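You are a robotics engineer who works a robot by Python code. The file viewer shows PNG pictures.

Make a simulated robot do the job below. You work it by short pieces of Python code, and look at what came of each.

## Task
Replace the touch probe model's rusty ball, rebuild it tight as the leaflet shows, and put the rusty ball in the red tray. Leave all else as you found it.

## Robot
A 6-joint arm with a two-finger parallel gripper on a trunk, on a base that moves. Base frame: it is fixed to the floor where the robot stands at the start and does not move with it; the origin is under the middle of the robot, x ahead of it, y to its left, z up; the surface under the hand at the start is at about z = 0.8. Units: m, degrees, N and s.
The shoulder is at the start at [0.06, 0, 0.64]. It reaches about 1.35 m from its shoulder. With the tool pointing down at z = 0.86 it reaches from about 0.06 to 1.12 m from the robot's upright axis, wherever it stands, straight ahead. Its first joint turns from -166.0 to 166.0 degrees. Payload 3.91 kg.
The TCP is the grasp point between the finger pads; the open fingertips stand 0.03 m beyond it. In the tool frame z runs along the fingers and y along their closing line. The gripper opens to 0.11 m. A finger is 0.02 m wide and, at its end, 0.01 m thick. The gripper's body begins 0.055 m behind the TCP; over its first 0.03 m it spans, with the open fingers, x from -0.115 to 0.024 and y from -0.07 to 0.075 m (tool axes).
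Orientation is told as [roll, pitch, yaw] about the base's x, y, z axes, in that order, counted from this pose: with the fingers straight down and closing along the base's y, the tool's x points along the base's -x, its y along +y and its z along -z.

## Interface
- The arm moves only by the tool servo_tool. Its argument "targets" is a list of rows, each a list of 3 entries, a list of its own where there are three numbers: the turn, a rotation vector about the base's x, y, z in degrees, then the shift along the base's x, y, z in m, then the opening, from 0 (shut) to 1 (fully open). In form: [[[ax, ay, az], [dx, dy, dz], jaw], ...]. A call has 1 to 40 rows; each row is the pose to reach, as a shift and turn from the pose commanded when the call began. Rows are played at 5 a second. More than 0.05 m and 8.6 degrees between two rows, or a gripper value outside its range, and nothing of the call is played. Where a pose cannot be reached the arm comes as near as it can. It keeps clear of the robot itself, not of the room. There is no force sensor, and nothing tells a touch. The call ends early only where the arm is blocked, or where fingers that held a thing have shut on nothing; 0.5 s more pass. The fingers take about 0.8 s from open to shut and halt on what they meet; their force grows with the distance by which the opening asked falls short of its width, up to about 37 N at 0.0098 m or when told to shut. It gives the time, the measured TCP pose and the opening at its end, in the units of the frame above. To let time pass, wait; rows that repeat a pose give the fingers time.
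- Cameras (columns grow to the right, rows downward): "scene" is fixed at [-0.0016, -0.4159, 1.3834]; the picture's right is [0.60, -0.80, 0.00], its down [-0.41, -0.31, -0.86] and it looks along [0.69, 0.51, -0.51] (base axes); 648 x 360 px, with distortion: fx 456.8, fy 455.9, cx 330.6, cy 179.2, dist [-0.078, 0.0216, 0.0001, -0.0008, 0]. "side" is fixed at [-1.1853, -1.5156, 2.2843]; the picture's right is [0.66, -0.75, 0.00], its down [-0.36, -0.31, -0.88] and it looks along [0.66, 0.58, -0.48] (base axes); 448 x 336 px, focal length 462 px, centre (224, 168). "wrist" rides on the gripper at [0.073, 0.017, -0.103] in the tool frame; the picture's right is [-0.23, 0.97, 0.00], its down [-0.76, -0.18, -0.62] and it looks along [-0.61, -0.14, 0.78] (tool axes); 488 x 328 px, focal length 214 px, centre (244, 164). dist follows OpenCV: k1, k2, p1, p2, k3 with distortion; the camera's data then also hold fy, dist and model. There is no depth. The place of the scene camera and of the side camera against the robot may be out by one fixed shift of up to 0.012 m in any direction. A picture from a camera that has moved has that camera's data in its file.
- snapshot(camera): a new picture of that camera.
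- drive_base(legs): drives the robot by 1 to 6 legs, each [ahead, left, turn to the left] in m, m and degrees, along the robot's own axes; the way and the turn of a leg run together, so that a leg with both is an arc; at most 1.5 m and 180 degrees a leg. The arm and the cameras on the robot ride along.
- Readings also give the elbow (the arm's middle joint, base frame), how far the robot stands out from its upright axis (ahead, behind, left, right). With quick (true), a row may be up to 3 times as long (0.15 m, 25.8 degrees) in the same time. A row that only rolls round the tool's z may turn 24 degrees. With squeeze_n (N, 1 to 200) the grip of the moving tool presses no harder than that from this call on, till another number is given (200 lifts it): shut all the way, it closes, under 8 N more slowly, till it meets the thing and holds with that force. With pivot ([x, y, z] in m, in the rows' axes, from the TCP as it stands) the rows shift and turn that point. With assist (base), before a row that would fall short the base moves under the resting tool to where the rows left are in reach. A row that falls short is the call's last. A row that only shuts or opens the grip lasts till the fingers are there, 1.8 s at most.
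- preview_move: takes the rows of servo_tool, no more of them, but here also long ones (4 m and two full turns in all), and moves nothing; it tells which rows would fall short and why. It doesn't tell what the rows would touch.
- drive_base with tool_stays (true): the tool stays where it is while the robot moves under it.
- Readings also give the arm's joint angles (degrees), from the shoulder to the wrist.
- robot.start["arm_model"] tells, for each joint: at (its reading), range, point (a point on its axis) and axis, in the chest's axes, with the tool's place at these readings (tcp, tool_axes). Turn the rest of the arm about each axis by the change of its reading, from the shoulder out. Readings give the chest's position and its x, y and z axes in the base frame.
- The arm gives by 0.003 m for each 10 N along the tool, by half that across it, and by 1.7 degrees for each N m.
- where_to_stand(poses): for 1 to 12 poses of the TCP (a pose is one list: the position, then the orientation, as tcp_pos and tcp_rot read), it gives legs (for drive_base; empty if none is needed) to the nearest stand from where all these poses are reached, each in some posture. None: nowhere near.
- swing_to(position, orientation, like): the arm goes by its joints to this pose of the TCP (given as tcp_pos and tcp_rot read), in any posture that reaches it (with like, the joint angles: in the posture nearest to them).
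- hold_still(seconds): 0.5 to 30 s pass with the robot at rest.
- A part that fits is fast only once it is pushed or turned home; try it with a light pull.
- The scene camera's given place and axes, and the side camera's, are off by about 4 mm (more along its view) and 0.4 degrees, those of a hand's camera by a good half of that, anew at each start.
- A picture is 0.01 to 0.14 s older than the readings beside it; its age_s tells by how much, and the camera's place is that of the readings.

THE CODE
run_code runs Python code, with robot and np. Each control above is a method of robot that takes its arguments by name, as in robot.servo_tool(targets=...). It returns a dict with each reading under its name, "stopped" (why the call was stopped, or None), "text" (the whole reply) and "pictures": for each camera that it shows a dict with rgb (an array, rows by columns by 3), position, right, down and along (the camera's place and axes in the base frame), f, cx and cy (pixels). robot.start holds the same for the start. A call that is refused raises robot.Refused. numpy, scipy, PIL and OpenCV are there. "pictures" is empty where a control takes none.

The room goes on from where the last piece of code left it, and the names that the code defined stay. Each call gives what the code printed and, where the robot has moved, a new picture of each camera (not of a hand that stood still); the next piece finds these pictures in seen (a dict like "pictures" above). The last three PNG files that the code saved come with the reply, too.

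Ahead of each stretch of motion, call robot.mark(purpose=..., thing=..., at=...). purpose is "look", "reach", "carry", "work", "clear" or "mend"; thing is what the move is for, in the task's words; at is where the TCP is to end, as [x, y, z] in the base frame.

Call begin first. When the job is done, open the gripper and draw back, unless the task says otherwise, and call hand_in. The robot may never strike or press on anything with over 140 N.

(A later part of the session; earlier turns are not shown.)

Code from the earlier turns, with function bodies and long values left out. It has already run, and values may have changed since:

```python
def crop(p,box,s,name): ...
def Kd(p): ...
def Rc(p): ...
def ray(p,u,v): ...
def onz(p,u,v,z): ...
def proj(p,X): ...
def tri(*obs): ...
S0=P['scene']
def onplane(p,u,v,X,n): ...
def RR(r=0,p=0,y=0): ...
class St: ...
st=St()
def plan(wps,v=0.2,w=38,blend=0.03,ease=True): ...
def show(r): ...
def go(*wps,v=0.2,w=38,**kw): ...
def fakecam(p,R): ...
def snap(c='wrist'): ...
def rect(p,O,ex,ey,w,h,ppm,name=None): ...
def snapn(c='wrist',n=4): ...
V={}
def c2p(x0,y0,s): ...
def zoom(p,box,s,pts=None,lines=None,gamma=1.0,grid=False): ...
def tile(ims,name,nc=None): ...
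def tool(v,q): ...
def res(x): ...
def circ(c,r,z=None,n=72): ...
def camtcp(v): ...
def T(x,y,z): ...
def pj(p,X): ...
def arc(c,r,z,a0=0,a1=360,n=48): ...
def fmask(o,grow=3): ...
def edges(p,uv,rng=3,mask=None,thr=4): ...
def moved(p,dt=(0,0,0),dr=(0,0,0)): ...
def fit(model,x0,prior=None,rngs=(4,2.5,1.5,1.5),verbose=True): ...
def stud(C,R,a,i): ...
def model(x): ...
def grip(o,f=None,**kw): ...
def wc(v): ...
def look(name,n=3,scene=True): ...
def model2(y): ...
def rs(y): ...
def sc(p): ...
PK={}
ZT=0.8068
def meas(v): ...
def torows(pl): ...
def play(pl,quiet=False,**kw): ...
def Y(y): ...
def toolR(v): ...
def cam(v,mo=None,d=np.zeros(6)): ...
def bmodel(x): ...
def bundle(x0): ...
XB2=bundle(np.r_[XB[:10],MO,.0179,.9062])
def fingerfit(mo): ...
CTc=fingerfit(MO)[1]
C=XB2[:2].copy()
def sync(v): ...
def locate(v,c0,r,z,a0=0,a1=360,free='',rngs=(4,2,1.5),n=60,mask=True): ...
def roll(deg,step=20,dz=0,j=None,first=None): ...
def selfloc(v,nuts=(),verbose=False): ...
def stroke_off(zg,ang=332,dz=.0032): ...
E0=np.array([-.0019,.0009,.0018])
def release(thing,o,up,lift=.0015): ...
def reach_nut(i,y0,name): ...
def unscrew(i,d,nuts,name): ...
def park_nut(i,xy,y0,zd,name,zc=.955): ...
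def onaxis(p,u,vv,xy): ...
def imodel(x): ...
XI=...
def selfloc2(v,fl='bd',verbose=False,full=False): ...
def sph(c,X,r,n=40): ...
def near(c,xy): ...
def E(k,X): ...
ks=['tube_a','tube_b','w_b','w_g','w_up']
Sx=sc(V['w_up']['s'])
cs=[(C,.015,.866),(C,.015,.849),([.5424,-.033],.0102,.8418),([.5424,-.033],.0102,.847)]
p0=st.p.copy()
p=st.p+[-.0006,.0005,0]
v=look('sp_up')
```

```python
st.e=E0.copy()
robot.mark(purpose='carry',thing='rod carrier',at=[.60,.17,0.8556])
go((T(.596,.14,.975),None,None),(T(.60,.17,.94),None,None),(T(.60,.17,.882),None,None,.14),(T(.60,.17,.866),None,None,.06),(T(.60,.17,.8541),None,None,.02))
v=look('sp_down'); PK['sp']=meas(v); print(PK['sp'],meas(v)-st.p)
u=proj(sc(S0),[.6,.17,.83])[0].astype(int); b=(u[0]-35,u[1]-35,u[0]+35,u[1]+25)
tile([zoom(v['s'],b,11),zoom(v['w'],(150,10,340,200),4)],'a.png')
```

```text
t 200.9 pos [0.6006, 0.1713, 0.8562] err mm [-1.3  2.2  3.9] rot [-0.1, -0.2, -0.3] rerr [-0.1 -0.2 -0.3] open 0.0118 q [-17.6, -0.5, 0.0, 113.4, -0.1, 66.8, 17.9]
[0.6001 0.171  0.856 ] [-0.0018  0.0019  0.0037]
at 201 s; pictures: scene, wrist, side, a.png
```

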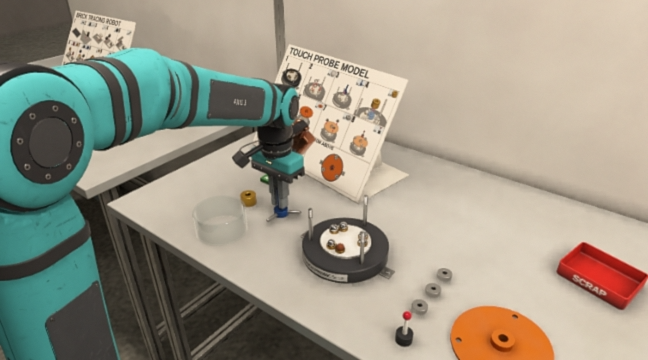

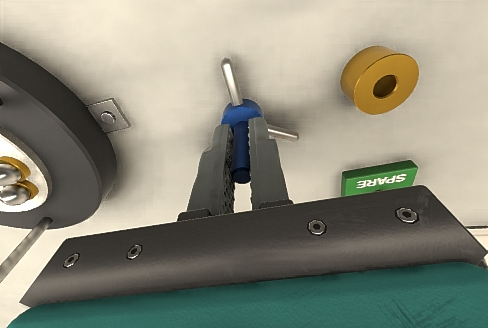

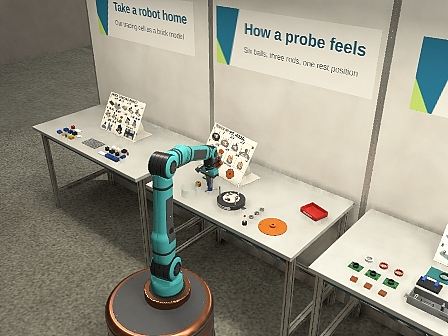

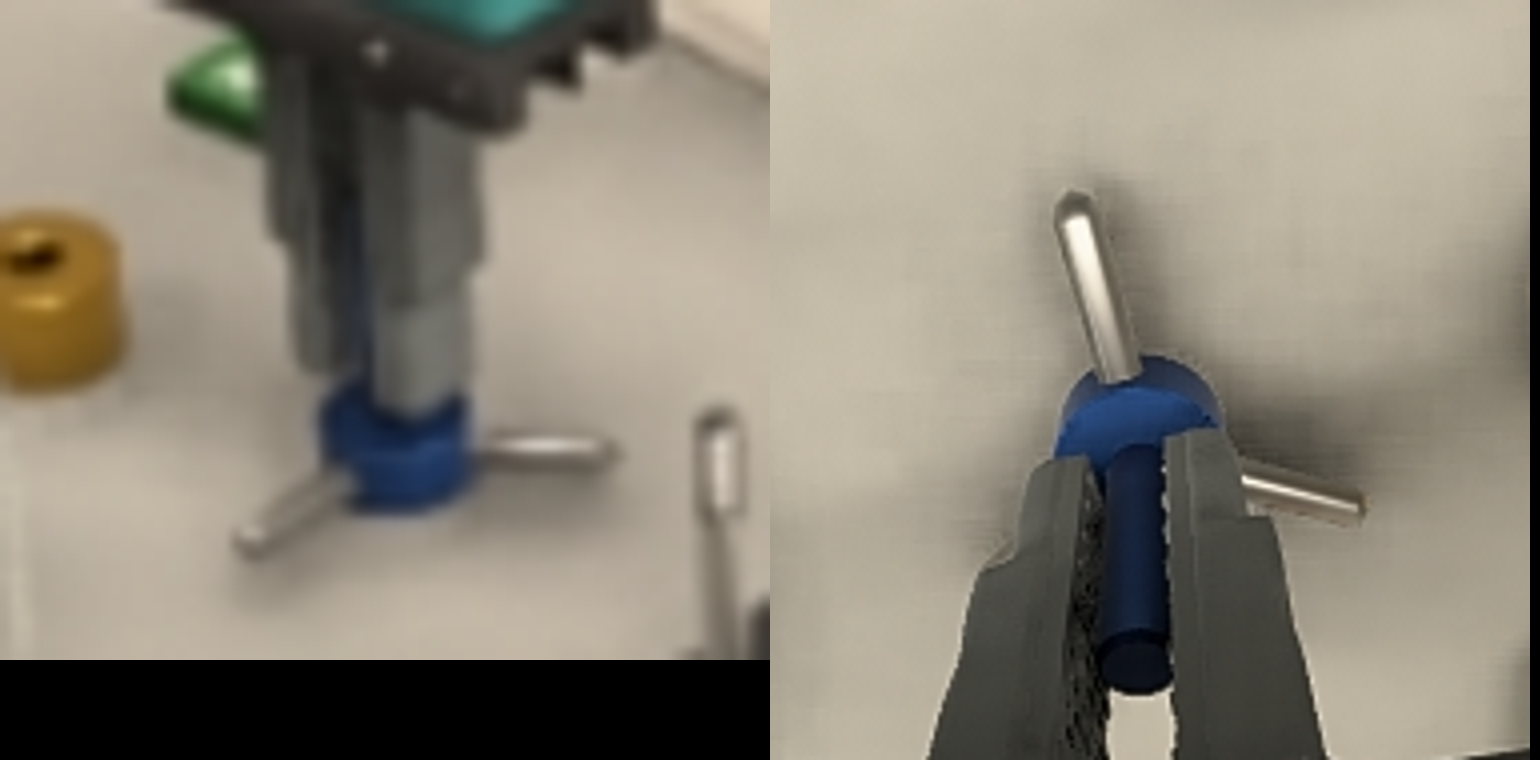

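```python
release('rod carrier',.026,.06)
RB=np.array([.5428,-.033,.8508])
robot.mark(purpose='reach',thing='rusty ball',at=[RB[0],RB[1],0.871])
p0=st.p.copy()
go((p0+[0,0,.055],None,None,.08),(T(.595,.15,.955),Y(15),None,.15),(T(*RB[:2],.953),Y(84),None),(T(*RB[:2],.925),Y(90),None,.09),(T(*RB[:2],.888),None,None,.06),w=41)
v=look('rb_a'); print(meas(v),selfloc2(v,verbose=True))
ks2=ks+['sp_b','sp_g','sp_up','rb_a']
xb,_=fit(lambda x:[E(k,sph(V[k]['cc'],x[:3],x[3])) for k in ks2],[*RB,.008],rngs=(2,1.5,1)); print(xb)
zoom(v['w'],(170,70,330,190),9).save('a.png')
```

```text
t 206.0 pos [0.5436, -0.0347, 0.8871] err mm [-1.1 -0.8  0.9] rot [0.1, -0.1, 90.0] rerr [0.1 0.1 0. ] open 0.0254 q [4.1, -9.2, 0.0, 118.7, 0.1, 70.5, -94.0]
n [22, 0, 20, 112, 78] med [0.24, None, 0.18, 0.18, 0.1]
[ 0.5434 -0.034   0.887 ] [ 0.5433 -0.0334  0.887 ]
n [29, 33, 27, 28, 33, 30, 29, 37, 24] med [0.23, 0.18, 0.16, 0.22, 0.18, 0.16, 0.22, 0.22, 0.15]
[ 0.5427 -0.033   0.8503  0.0081]
at 206 s; pictures: scene, wrist, side, a.png
```

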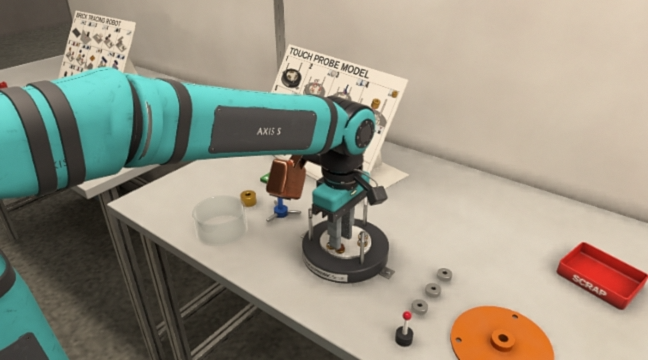

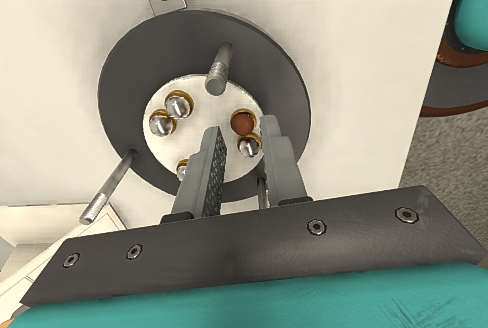

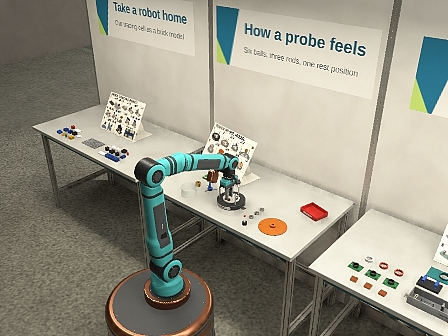

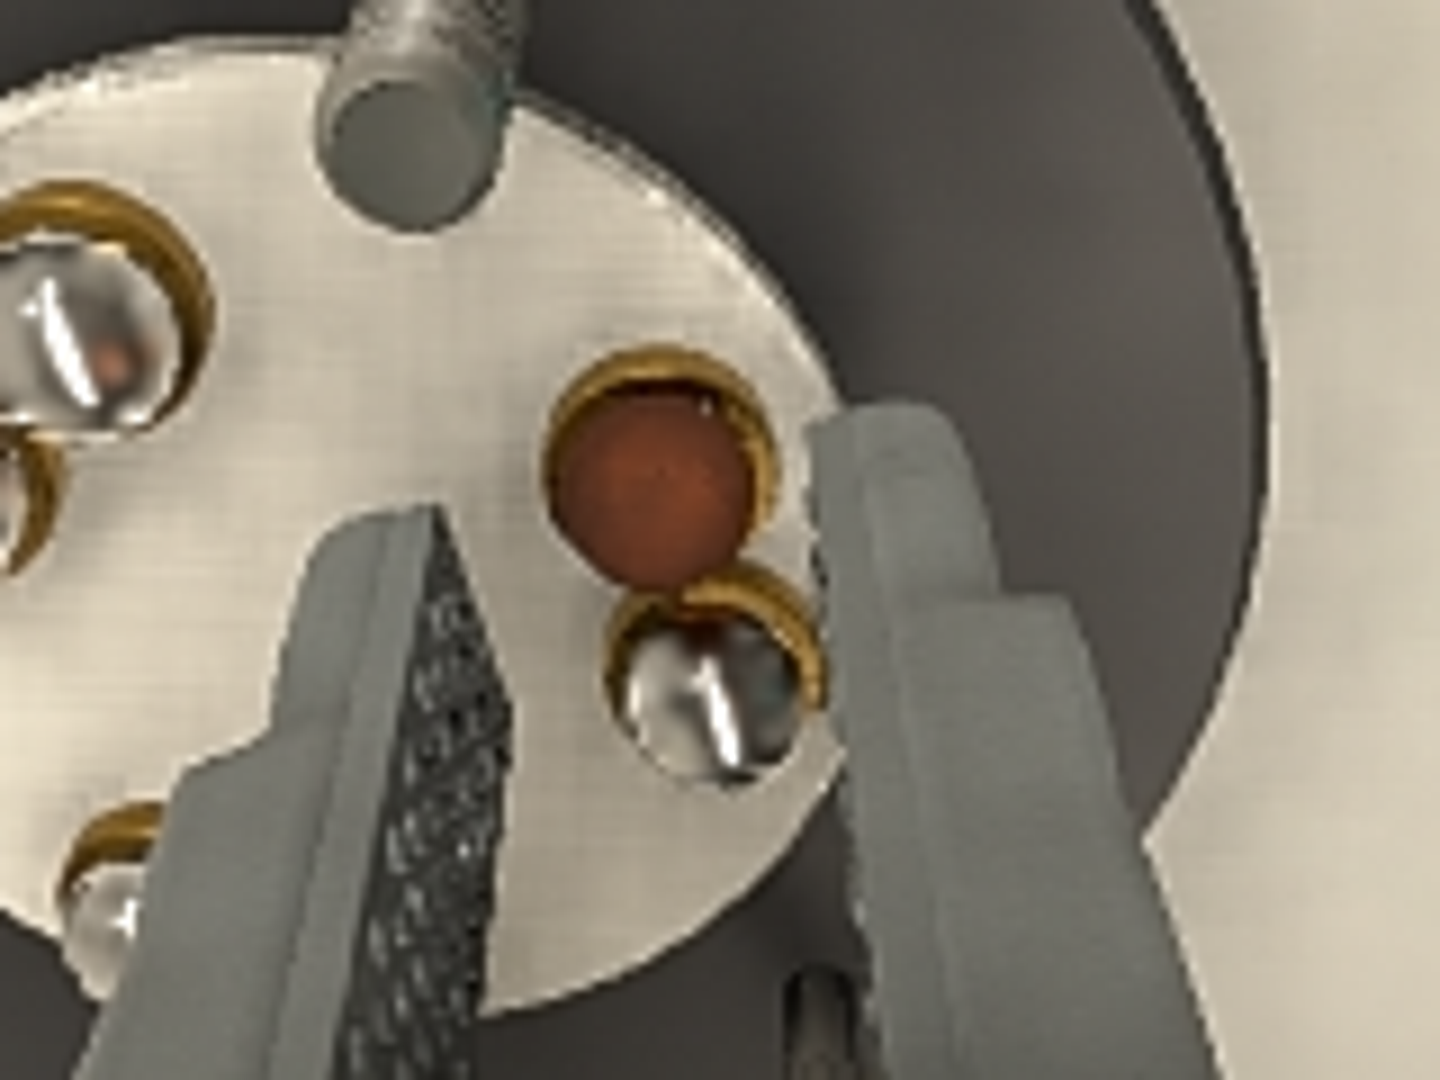

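```python
RB=xb[:3].copy()
def sync2(v): st.e=v['ps']-st.p
sync2(v); st.e=(st.e+E0)/2; print(st.e)
go((T(RB[0],RB[1],.8708),None,.0225),v=.03)
v=look('rb_b'); print(meas(v),selfloc2(v,verbose=True), v['ps']-RB)
zoom(v['w'],(190,90,300,180),10).save('a.png')
v2=V['sp_down']; selfloc2(v2)
BALLS=[]
for k in range(3):
    a=XB2[3]+np.pi+k*2*np.pi/3
    for s_ in(1,-1): BALLS.append(C+.0329*np.array([np.cos(a),np.sin(a)])+s_*.0103*np.array([-np.sin(a),np.cos(a)]))
print(np.array(BALLS))
zoom(v2['w'],(0,145,60,215),14,lines=[pj(v2['cc'],arc(BALLS[i],.01,z,0,180,30)) for z in(.842,.846) for i in(4,5)]).save('b.png')
```

```text
[-0.0017  0.0007  0.0013]
t 207.5 pos [0.5439, -0.0331, 0.8714] err mm [-0.5  0.6  1.9] rot [0.1, -0.1, 90.0] rerr [0.1 0.1 0. ] open 0.0224 q [4.0, -8.7, 0.0, 120.0, 0.1, 68.7, -93.9]
n [0, 0, 21, 107, 73] med [None, None, 0.26, 0.19, 0.13]
[ 0.5434 -0.0331  0.8706] [ 0.5437 -0.0326  0.8709] [0.0009 0.0004 0.0205]
[[ 0.5427 -0.033 ]
 [ 0.5425 -0.0124]
 [ 0.601  -0.0456]
 [ 0.5833 -0.0561]
 [ 0.5828  0.0112]
 [ 0.6007  0.001 ]]
at 207 s; pictures: scene, wrist, side, a.png, b.png
```

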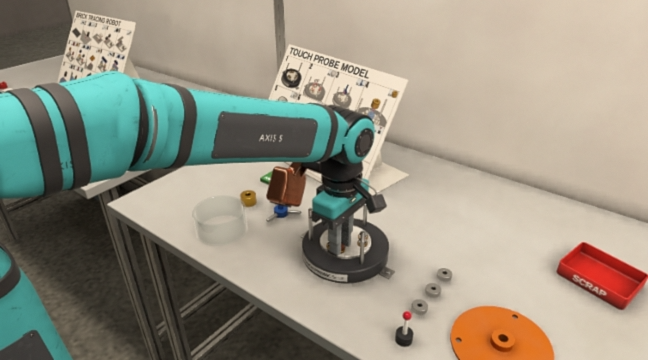

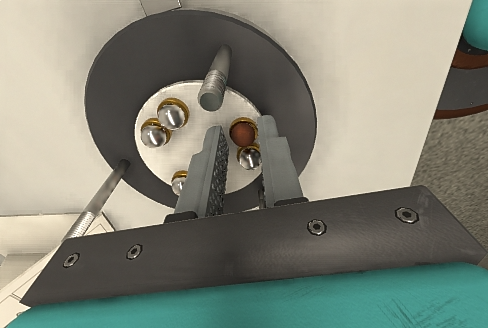

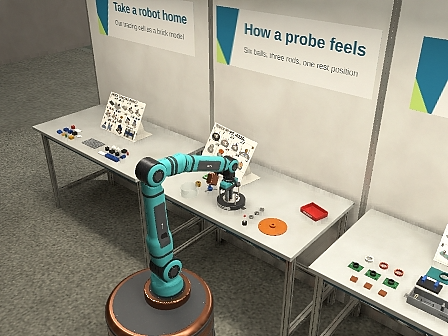

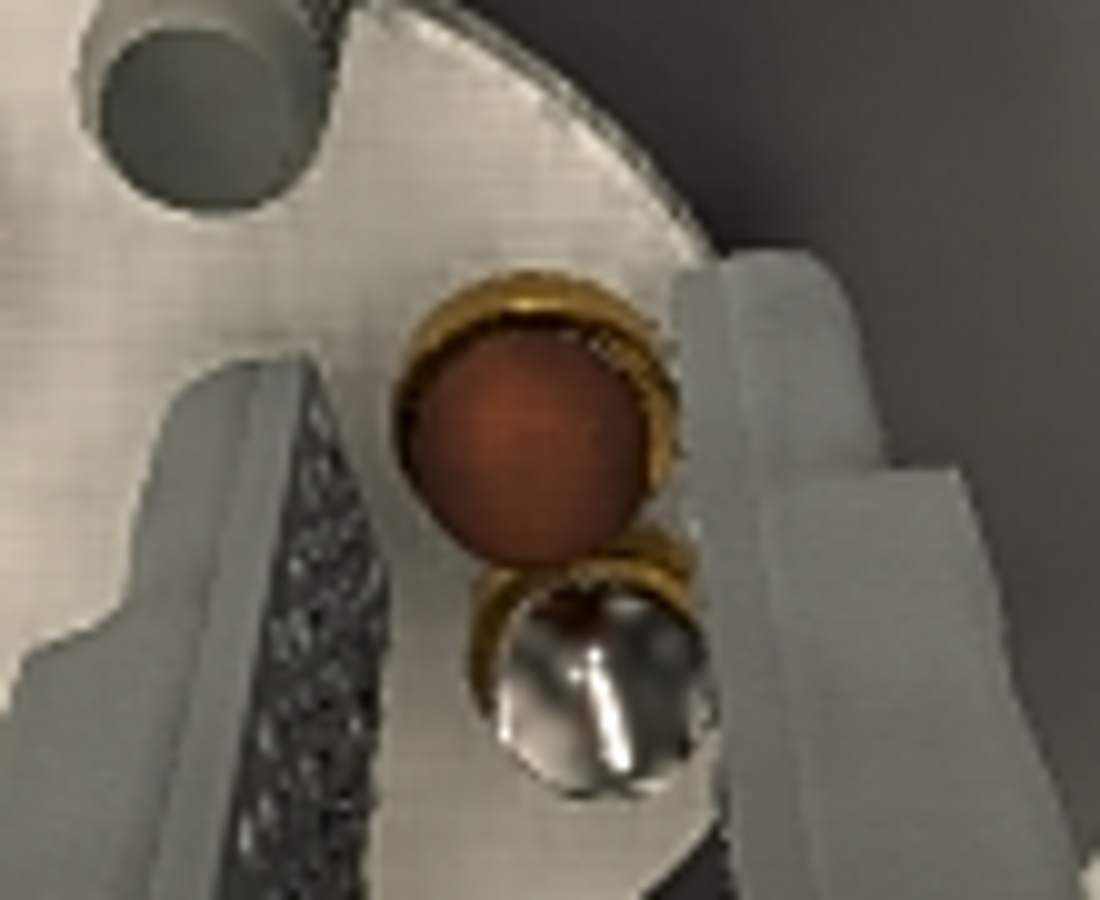

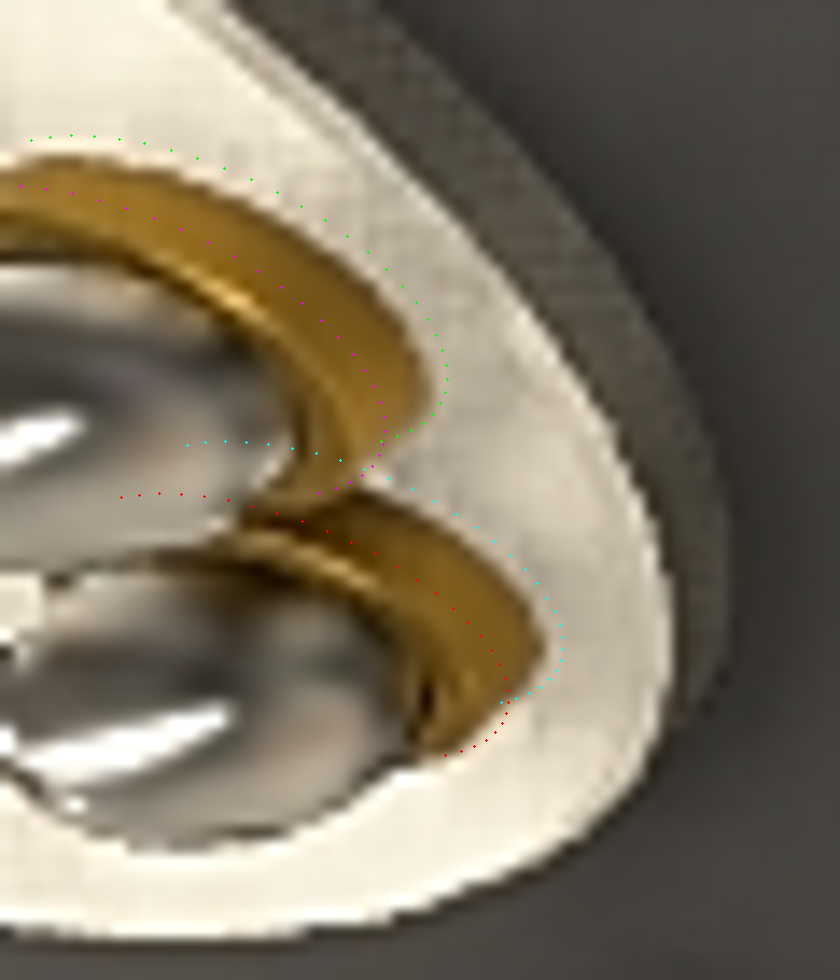

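```python
p=st.p+[-.0007,-.0002,.0001]
play([(p,st.R,st.j),(p,st.R,0)],squeeze_n=10)
v=look('rb_g'); print(meas(v),selfloc2(v), v['ps']-RB)
zoom(v['w'],(190,90,300,180),10).save('a.png')
```

```text
t 208.5 pos [0.5429, -0.0346, 0.871] err mm [-0.8 -0.7  1.4] rot [0.2, 0.0, 90.0] rerr [0.  0.2 0. ] open 0.0149 q [4.0, -8.8, 0.0, 120.0, 0.0, 68.9, -93.9]
[ 0.5428 -0.0335  0.8719] [ 0.5426 -0.0327  0.8717] [-0.0001  0.0004  0.0213]
at 209 s; pictures: scene, wrist, side, a.png
```

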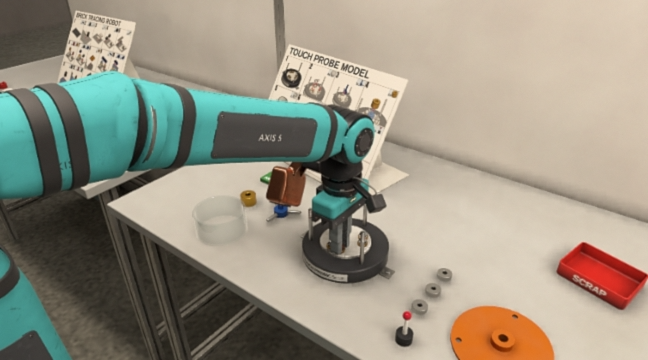

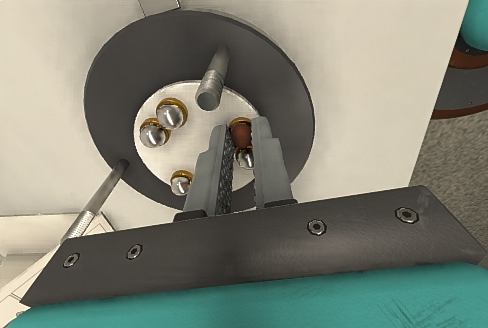

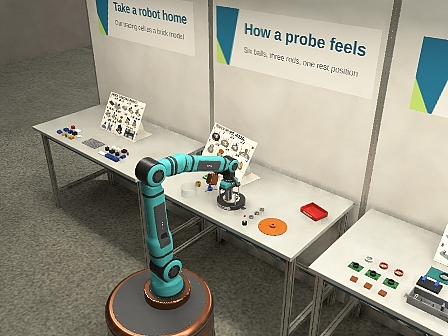

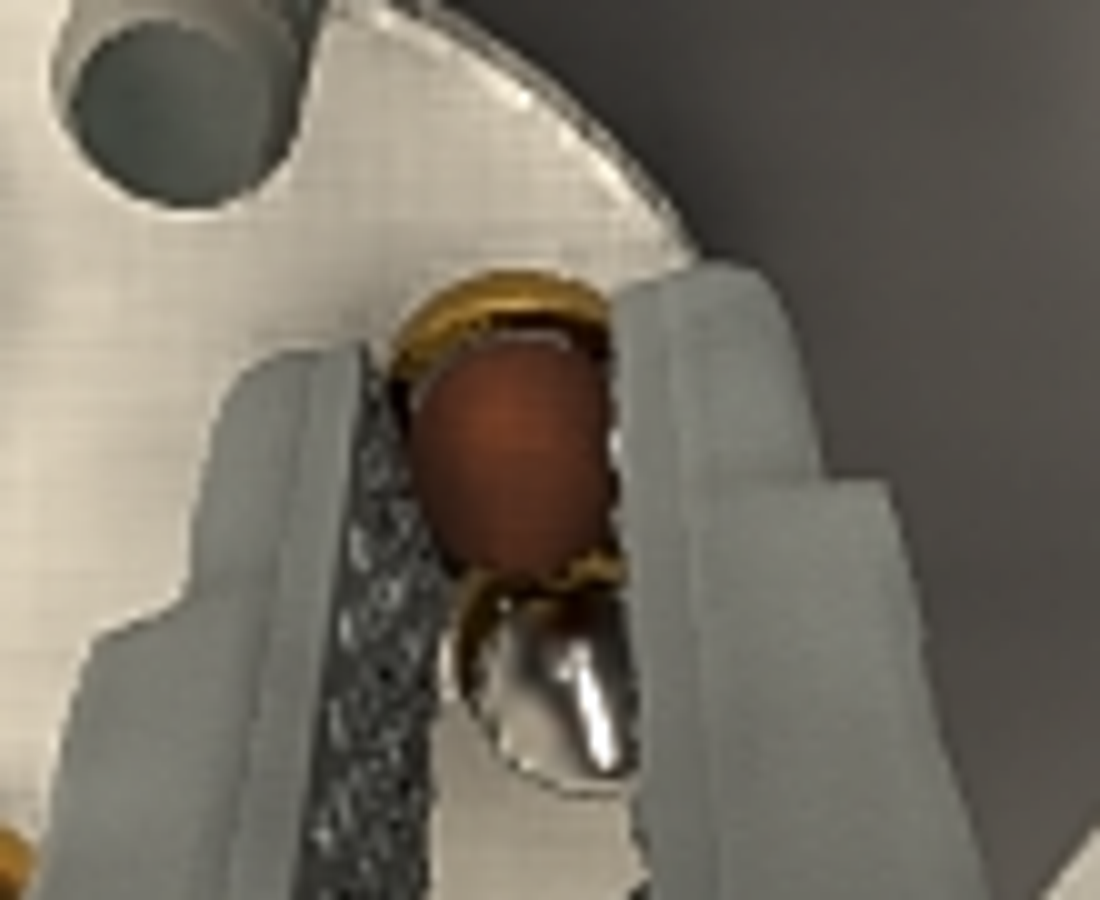

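```python
robot.mark(purpose='carry',thing='rusty ball',at=[.795,-.45,0.8405])
go((p+[0,0,.014],None,None,.025))
v=look('rb_up'); print(meas(v),selfloc2(v))
def ball_in_hand(v,z=.0205):
    x,_=fit(lambda x:[(v['c'],pj(CTc,sph(CTc,[x[0],x[1],z],.0081)),None)],[0,0],rngs=(2.5,1.5,1)); return x
print(ball_in_hand(V['rb_g']),ball_in_hand(v))
tile([zoom(V[k]['w'],(190,90,300,180),7) for k in('rb_g','rb_up')],'a.png')
```

```text
t 210.1 pos [0.542, -0.0346, 0.8846] err mm [-1.7 -0.7  1. ] rot [0.2, -0.1, 90.0] rerr [0.1 0.2 0. ] open 0.0149 q [4.0, -9.1, 0.0, 118.8, 0.1, 70.4, -93.9]
[ 0.5417 -0.0341  0.8848] [ 0.5427 -0.0328  0.8849]
n [30] med [0.32]
n [32] med [0.21]
[ 0.0008 -0.0004] [-0.0001  0.0005]
at 210 s; pictures: scene, wrist, side, a.png
```

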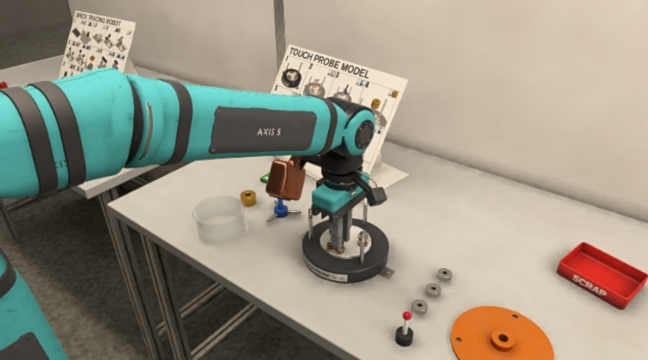

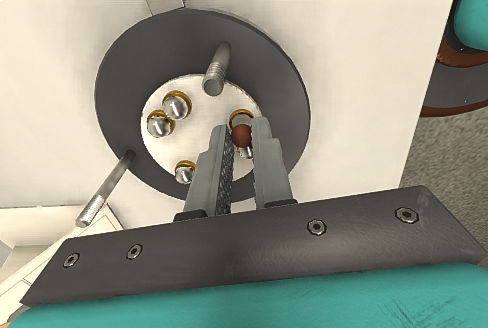

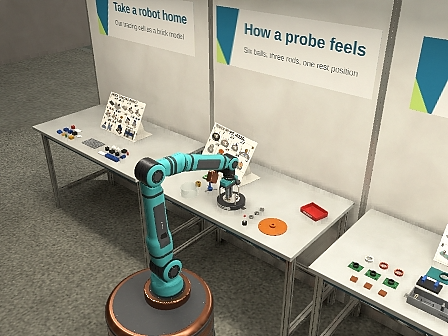

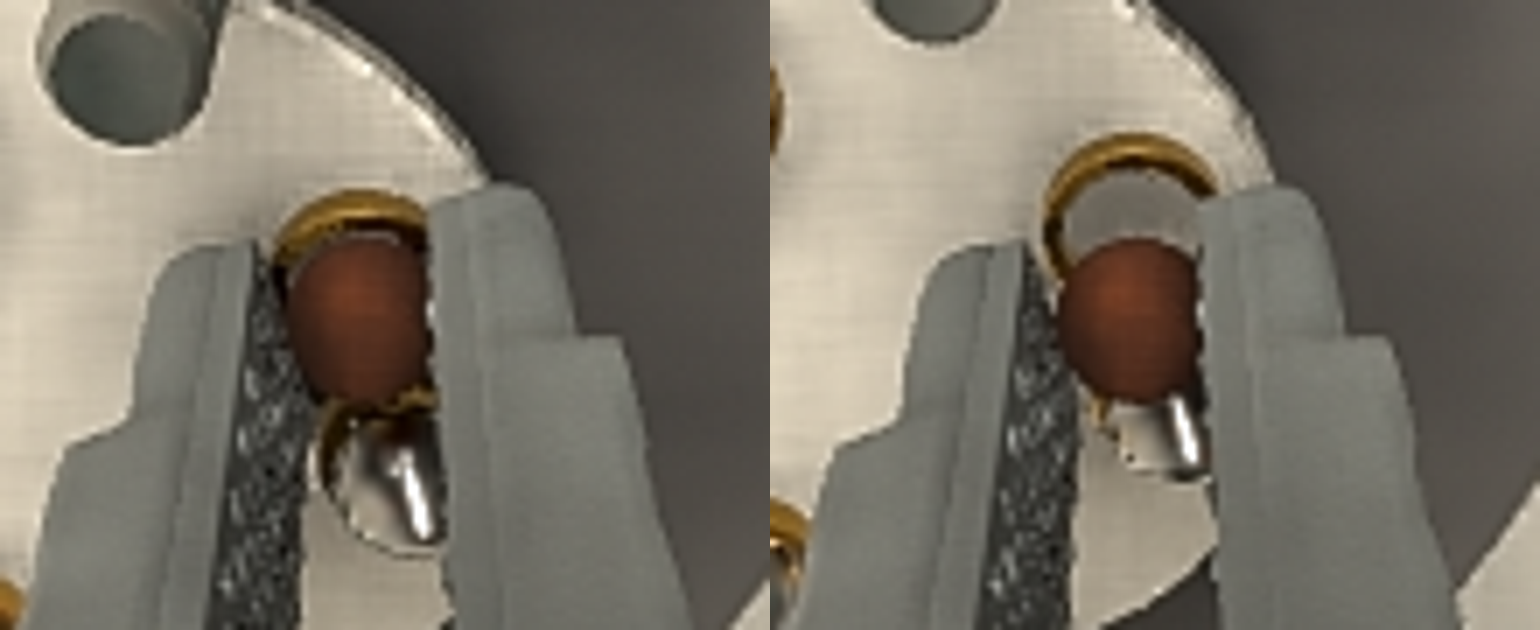

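```python
st.e=E0.copy()
robot.mark(purpose='carry',thing='rusty ball',at=[.795,-.45,0.839])
p0=st.p.copy()
go((np.r_[p0[:2],.958],None,None,.1),(T(.62,-.18,.96),None,None),(T(.795,-.45,.905),None,None),(T(.795,-.45,.862),None,None,.09),(T(.795,-.45,.8388),None,None,.035))
v=look('rb_tray'); print(meas(v),meas(v)-st.p)
tile([zoom(v['s'],(540,220,648,320),7),zoom(v['w'],(120,30,380,210),4)],'a.png')
```

```text
t 215.1 pos [0.7953, -0.4506, 0.8388] err mm [-1.6  0.3  1.8] rot [-0.1, 0.1, 89.9] rerr [-0.1 -0.1 -0.1] open 0.0149 q [31.5, 27.7, 0.0, 77.1, 0.0, 74.9, -121.5]
[ 0.7948 -0.4509  0.8388] [-0.0021 -0.      0.0018]
at 215 s; pictures: scene, wrist, side
```

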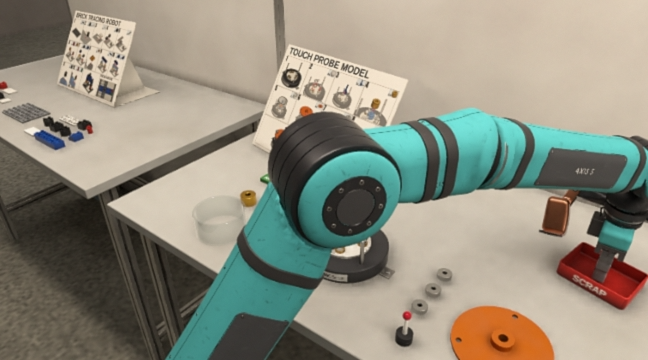

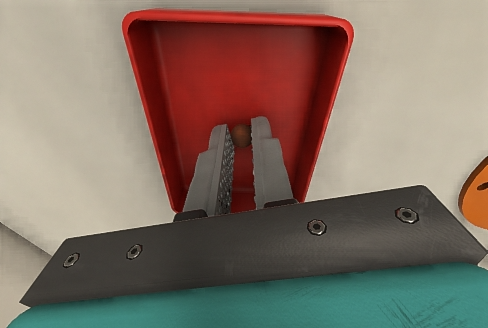

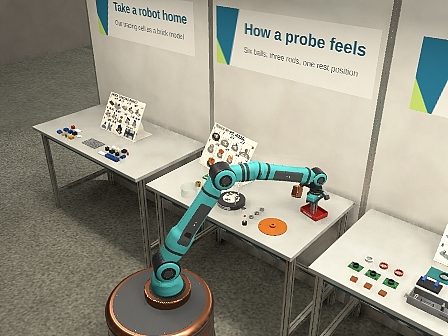

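```python
robot.mark(purpose='clear',thing='rusty ball',at=[.795,-.45,0.89])
grip(.026,quiet=True)
SB=np.array([.7016,.2765,.829])
robot.mark(purpose='reach',thing='spare ball',at=[SB[0],SB[1],0.849])
p0=st.p.copy()
go((p0+[0,0,.05],None,None,.1),(T(.76,-.33,.96),None,None),(T(.685,.02,.965),None,None),(T(.70,.26,.945),None,None),(T(*SB[:2],.90),None,None,.14),(T(*SB[:2],.868),None,None,.06),v=.22)
v=look('sb_a'); print(meas(v))
zoom(v['w'],(150,50,350,200),7).save('a.png'); tile([zoom(v['s'],(540,220,648,320),7),zoom(v['s'],(250,140,310,200),12)],'b.png')
```

```text
t 222.4 pos [0.7007, 0.2751, 0.8679] err mm [-2.8 -0.5  1.7] rot [0.0, 0.1, 89.9] rerr [-0.1  0.  -0.1] open 0.0257 q [-23.3, 11.3, 0.0, 97.9, -0.1, 70.6, -66.5]
[0.7002 0.2753 0.8673]
at 222 s; pictures: scene, wrist, side, a.png, b.png
```

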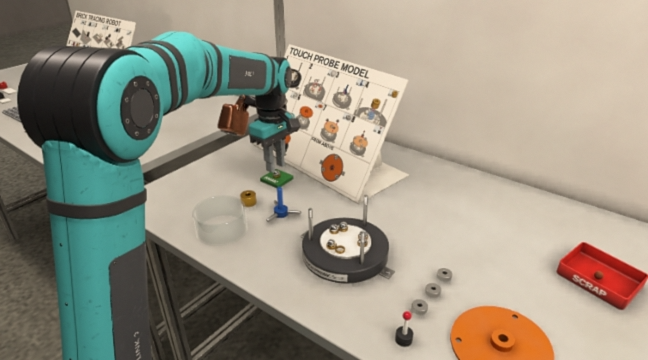

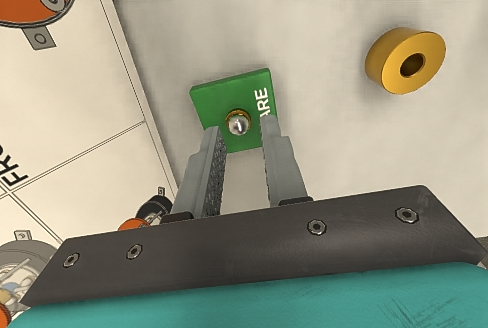

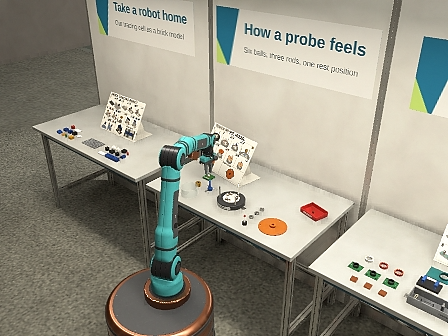

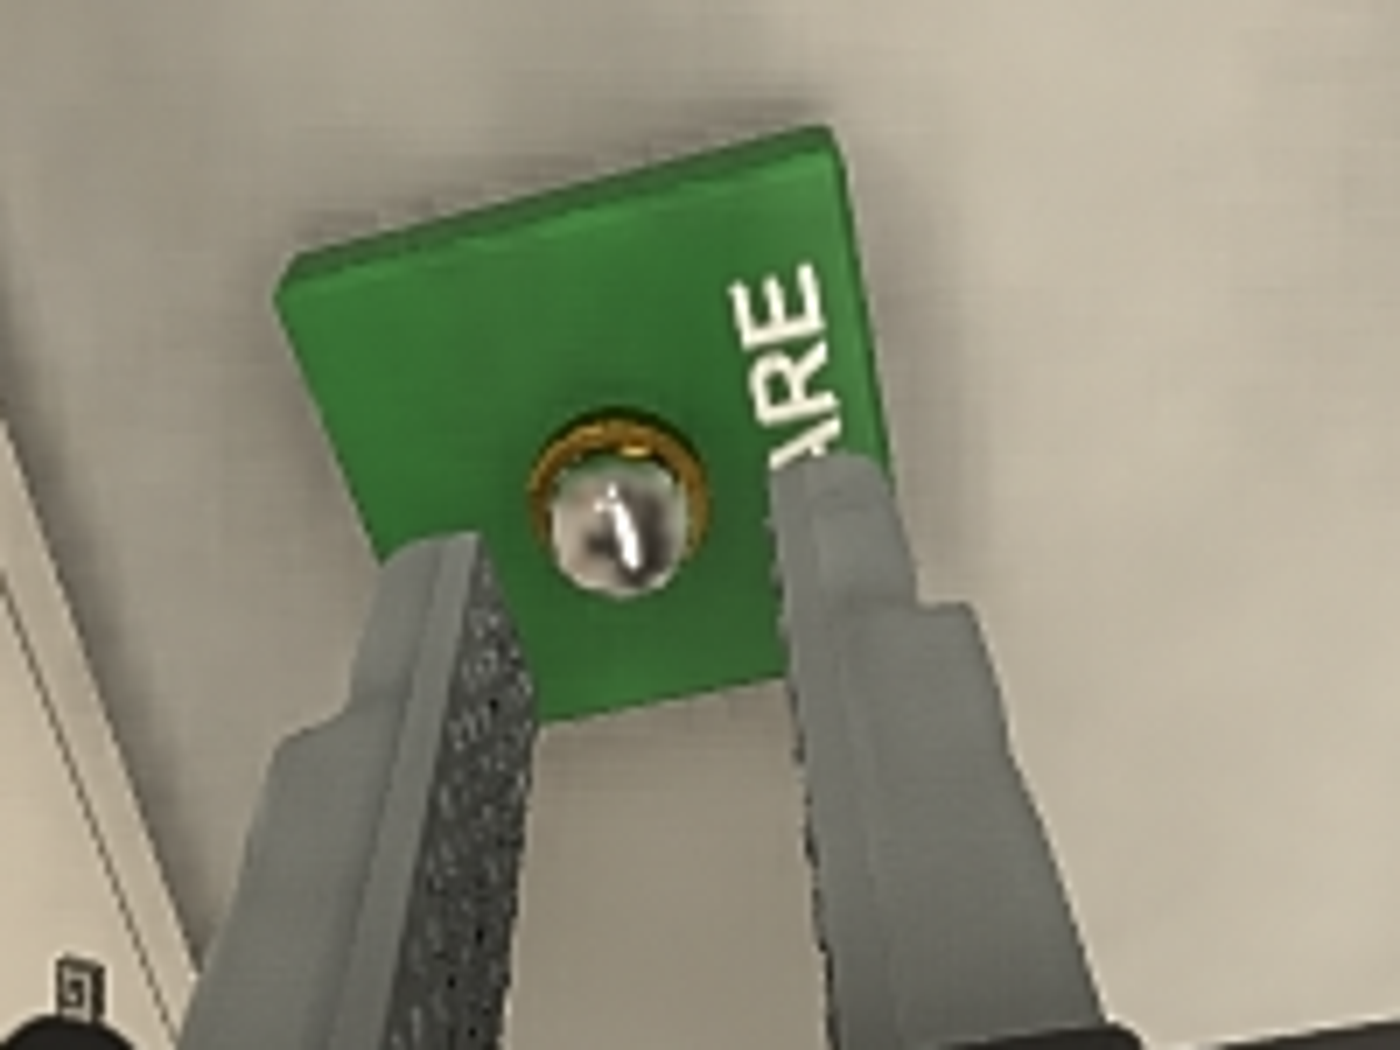

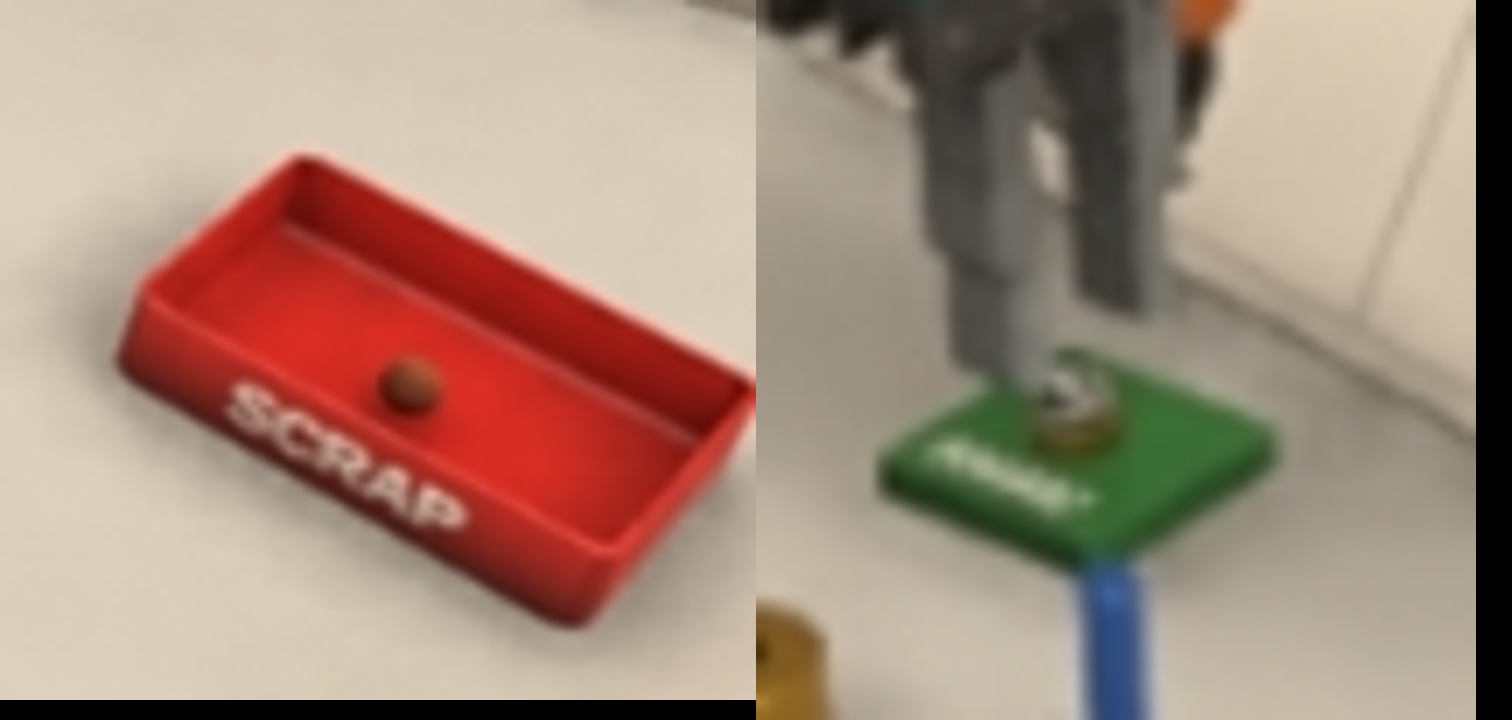

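```python
fq=c2p(150,50,7); c=cam(V['sb_a'])
print('ball',tri((c,*fq(620,528)),(cam(V['a1']),410+400/8,70+302/8),(sc(S0),255+21.7,160+13)))
print('bottom corner',tri((c,*fq(829,122)),(cam(V['a1']),410+190/8,70+146/8),(cam(V['w_left']),100+831/5,787/5)))
print('top corner far',tri((c,*fq(273,298)),(cam(V['a1']),410+138/8,70+450/8),(cam(V['w_left']),100+871/5,981/5)))
def seg(a,b,n=20): return np.linspace(a,b,n+4)[2:-2]
HK=['sb_a','w_left','sp_down','a1','sp_up']
def hmodel(x):
    out=[]; cs,sn=np.cos(x[2]),np.sin(x[2]); Q=[x[:2]+x[3]*np.array([cs*a-sn*b,sn*a+cs*b]) for a,b in((-1,-1),(1,-1),(1,1),(-1,1))]
    for j,k in enumerate(HK):
        v=V[k]; c=cam(v,None,x[9+6*j:15+6*j])
        for i in range(4):
            a,b=Q[i],Q[(i+1)%4]; nrm=(a+b)/2-x[:2]; z=x[4] if nrm@(c['position'][:2]-a)>0 else x[5]
            out.append((v['c'],pj(c,seg(np.r_[a,z],np.r_[b,z])),v['m']))
        if k in('sb_a','a1'): out.append((v['c'],pj(c,sph(c,x[6:9],.008)),v['m']))
    return out
n=len(HK)
xh,sd=fit(hmodel,np.r_[.703,.279,0,.03,ZT,ZT+.01,.703,.279,.826,np.zeros(6*n)],lambda x:x[9:]/np.tile([.0004]*3+[.0007]*3,n),rngs=(4,3,2,1.5,1))
print(xh[:9],sd[:9],xh[9:].reshape(-1,6)*1000,sep='\n')
ms=hmodel(xh)
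tile([zoom(V[k]['w'],b,7,lines=[uv for p,uv,m in ms if p is V[k]['c']]) for k,b in(('sb_a',(180,60,290,160)),('w_left',(235,125,345,225)),('sp_down',(320,130,430,230)),('a1',(378,55,488,155)))],'a.png',2)
```

```text
ball (array([0.7026, 0.2767, 0.8291]), [array([1. , 0.7]), array([-0. ,  0.3]), array([0.3, 0.2])])
bottom corner (array([0.6744, 0.2478, 0.8077]), [array([0.3, 1.2]), array([-0.3,  0.1]), array([-0.4, -0. ])])
top corner far (array([0.7327, 0.2482, 0.8183]), [array([0.7, 0.2]), array([-0.1,  0.4]), array([-0.1, -0.2])])
n [20, 10, 11, 10, 38, 20, 9, 0, 8, 10, 0, 7, 20, 20, 20, 20, 20, 32, 20, 15, 0, 9] med [0.19, 0.18, 0.22, 0.2, 0.26, 0.21, 0.2, None, 0.15, 0.23, None, 0.18, 0.19, 0.2, 0.2, 0.13, 0.18, 0.24, 0.14, 0.17, None, 0.18]
[0.7034 0.2771 0.0059 0.0296 0.8087 0.8184 0.7051 0.2833 0.8159]
[0.0004 0.0003 0.0028 0.0002 0.0004 0.0006 0.0004 0.0004 0.0006]
[[-0.0635  0.7202  0.1276  0.1144  0.007  -0.0099]
 [-0.1185 -0.3628 -0.0177 -0.1008  0.0145 -0.1197]
 [ 0.035  -0.2414 -0.1156 -0.0595  0.0301 -0.09  ]
 [ 0.3707 -0.0796  0.2217  0.1136 -0.362  -0.3305]
 [-0.2236 -0.0362 -0.2158 -0.2163  0.2123  0.1863]]
at 222 s; pictures: a.png
```

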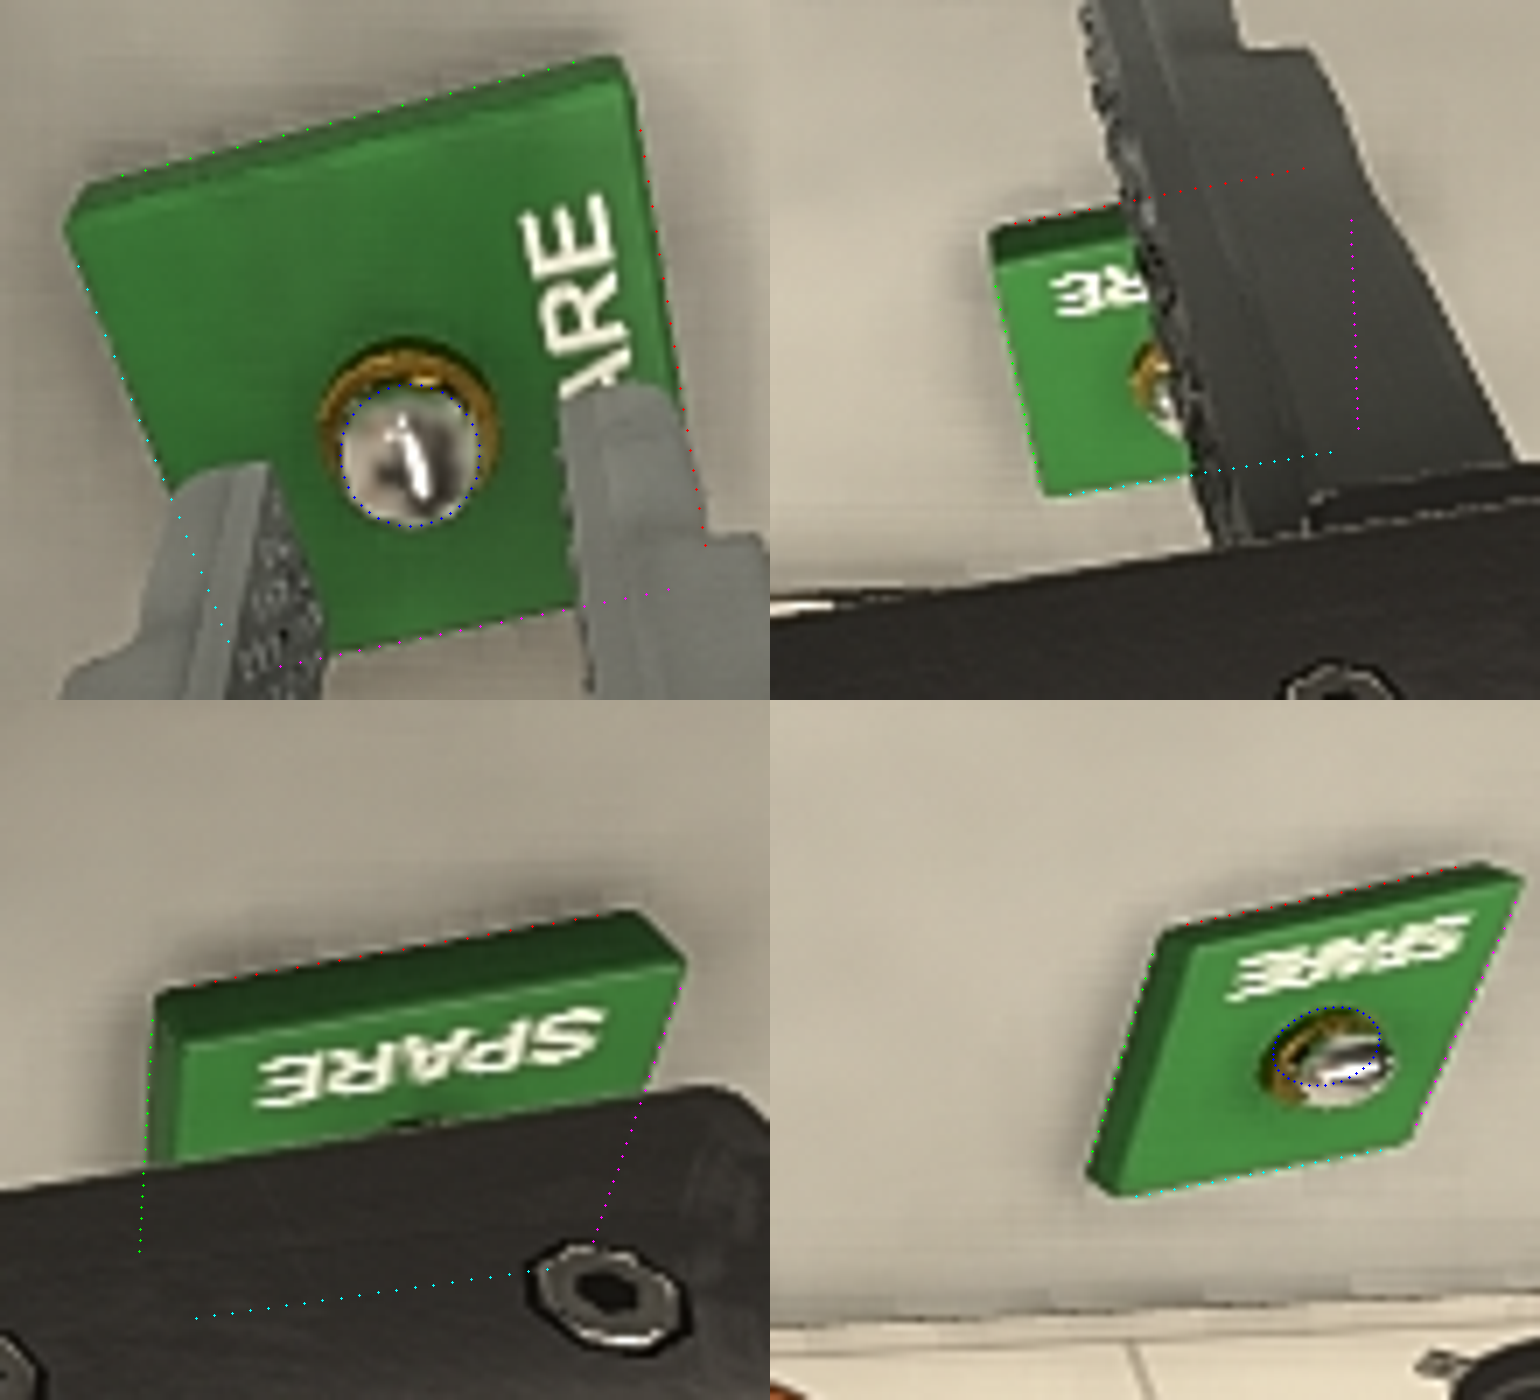

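```python
x0=xh.copy(); x0[6:9]=[xh[0],xh[1],.828]
xh,sd=fit(hmodel,x0,lambda x:np.r_[x[9:]/np.tile([.0004]*3+[.0007]*3,len(HK)),(x[6:8]-x[:2])/.0003],rngs=(1.5,1,1))
print(xh[:9]); SB=xh[6:9].copy()
assert .826<SB[2]<.830
v=V['sb_a']; st.e=((meas(v)+xh[9:12]-st.p)+E0)/2; print(st.e)
robot.mark(purpose='reach',thing='spare ball',at=[SB[0],SB[1],SB[2]+.0202])
go((T(SB[0],SB[1],SB[2]+.0202),None,.0225),v=.03)
v=look('sb_b'); HK.append('sb_b')
xh,sd=fit(hmodel,np.r_[xh,np.zeros(6)],lambda x:np.r_[x[9:]/np.tile([.0004]*3+[.0007]*3,len(HK)),(x[6:8]-x[:2])/.0003],rngs=(1.5,1,1))
print(xh[:9],meas(v),meas(v)+xh[-6:-3]-xh[6:9],ball_in_hand(v))
tile([zoom(V[k]['w'],(190,90,300,180),7) for k in('rb_b','sb_b')],'a.png')
```

```text
n [20, 10, 11, 10, 28, 20, 9, 0, 8, 10, 0, 7, 20, 20, 20, 20, 20, 24, 20, 15, 0, 9] med [0.18, 0.18, 0.2, 0.21, 0.32, 0.21, 0.21, None, 0.15, 0.23, None, 0.18, 0.16, 0.2, 0.21, 0.13, 0.17, 0.32, 0.14, 0.18, None, 0.18]
[0.7035 0.2773 0.0057 0.0296 0.8086 0.8181 0.7037 0.2771 0.8268]
[-0.0026  0.0006  0.0016]
t 224.1 pos [0.7053, 0.2765, 0.8493] err mm [-1.  -0.   3.9] rot [0.1, 0.2, 89.9] rerr [-0.2  0.1 -0.1] open 0.0226 q [-23.3, 12.2, 0.0, 98.9, -0.2, 68.8, -66.6]
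n [20, 10, 11, 10, 28, 20, 9, 0, 8, 10, 0, 7, 20, 20, 20, 20, 20, 22, 20, 15, 0, 9, 20, 9, 9, 11] med [0.19, 0.18, 0.21, 0.2, 0.35, 0.21, 0.21, None, 0.15, 0.22, None, 0.16, 0.19, 0.2, 0.19, 0.14, 0.19, 0.27, 0.15, 0.16, None, 0.19, 0.2, 0.1, 0.29, 0.11]
n [34] med [0.34]
[0.7036 0.2773 0.0068 0.0297 0.8087 0.8182 0.7038 0.2772 0.8268] [0.7047 0.2769 0.8484] [ 0.0006 -0.0004  0.0212] [-0.0008  0.0005]
at 224 s; pictures: scene, wrist, side, a.png
```

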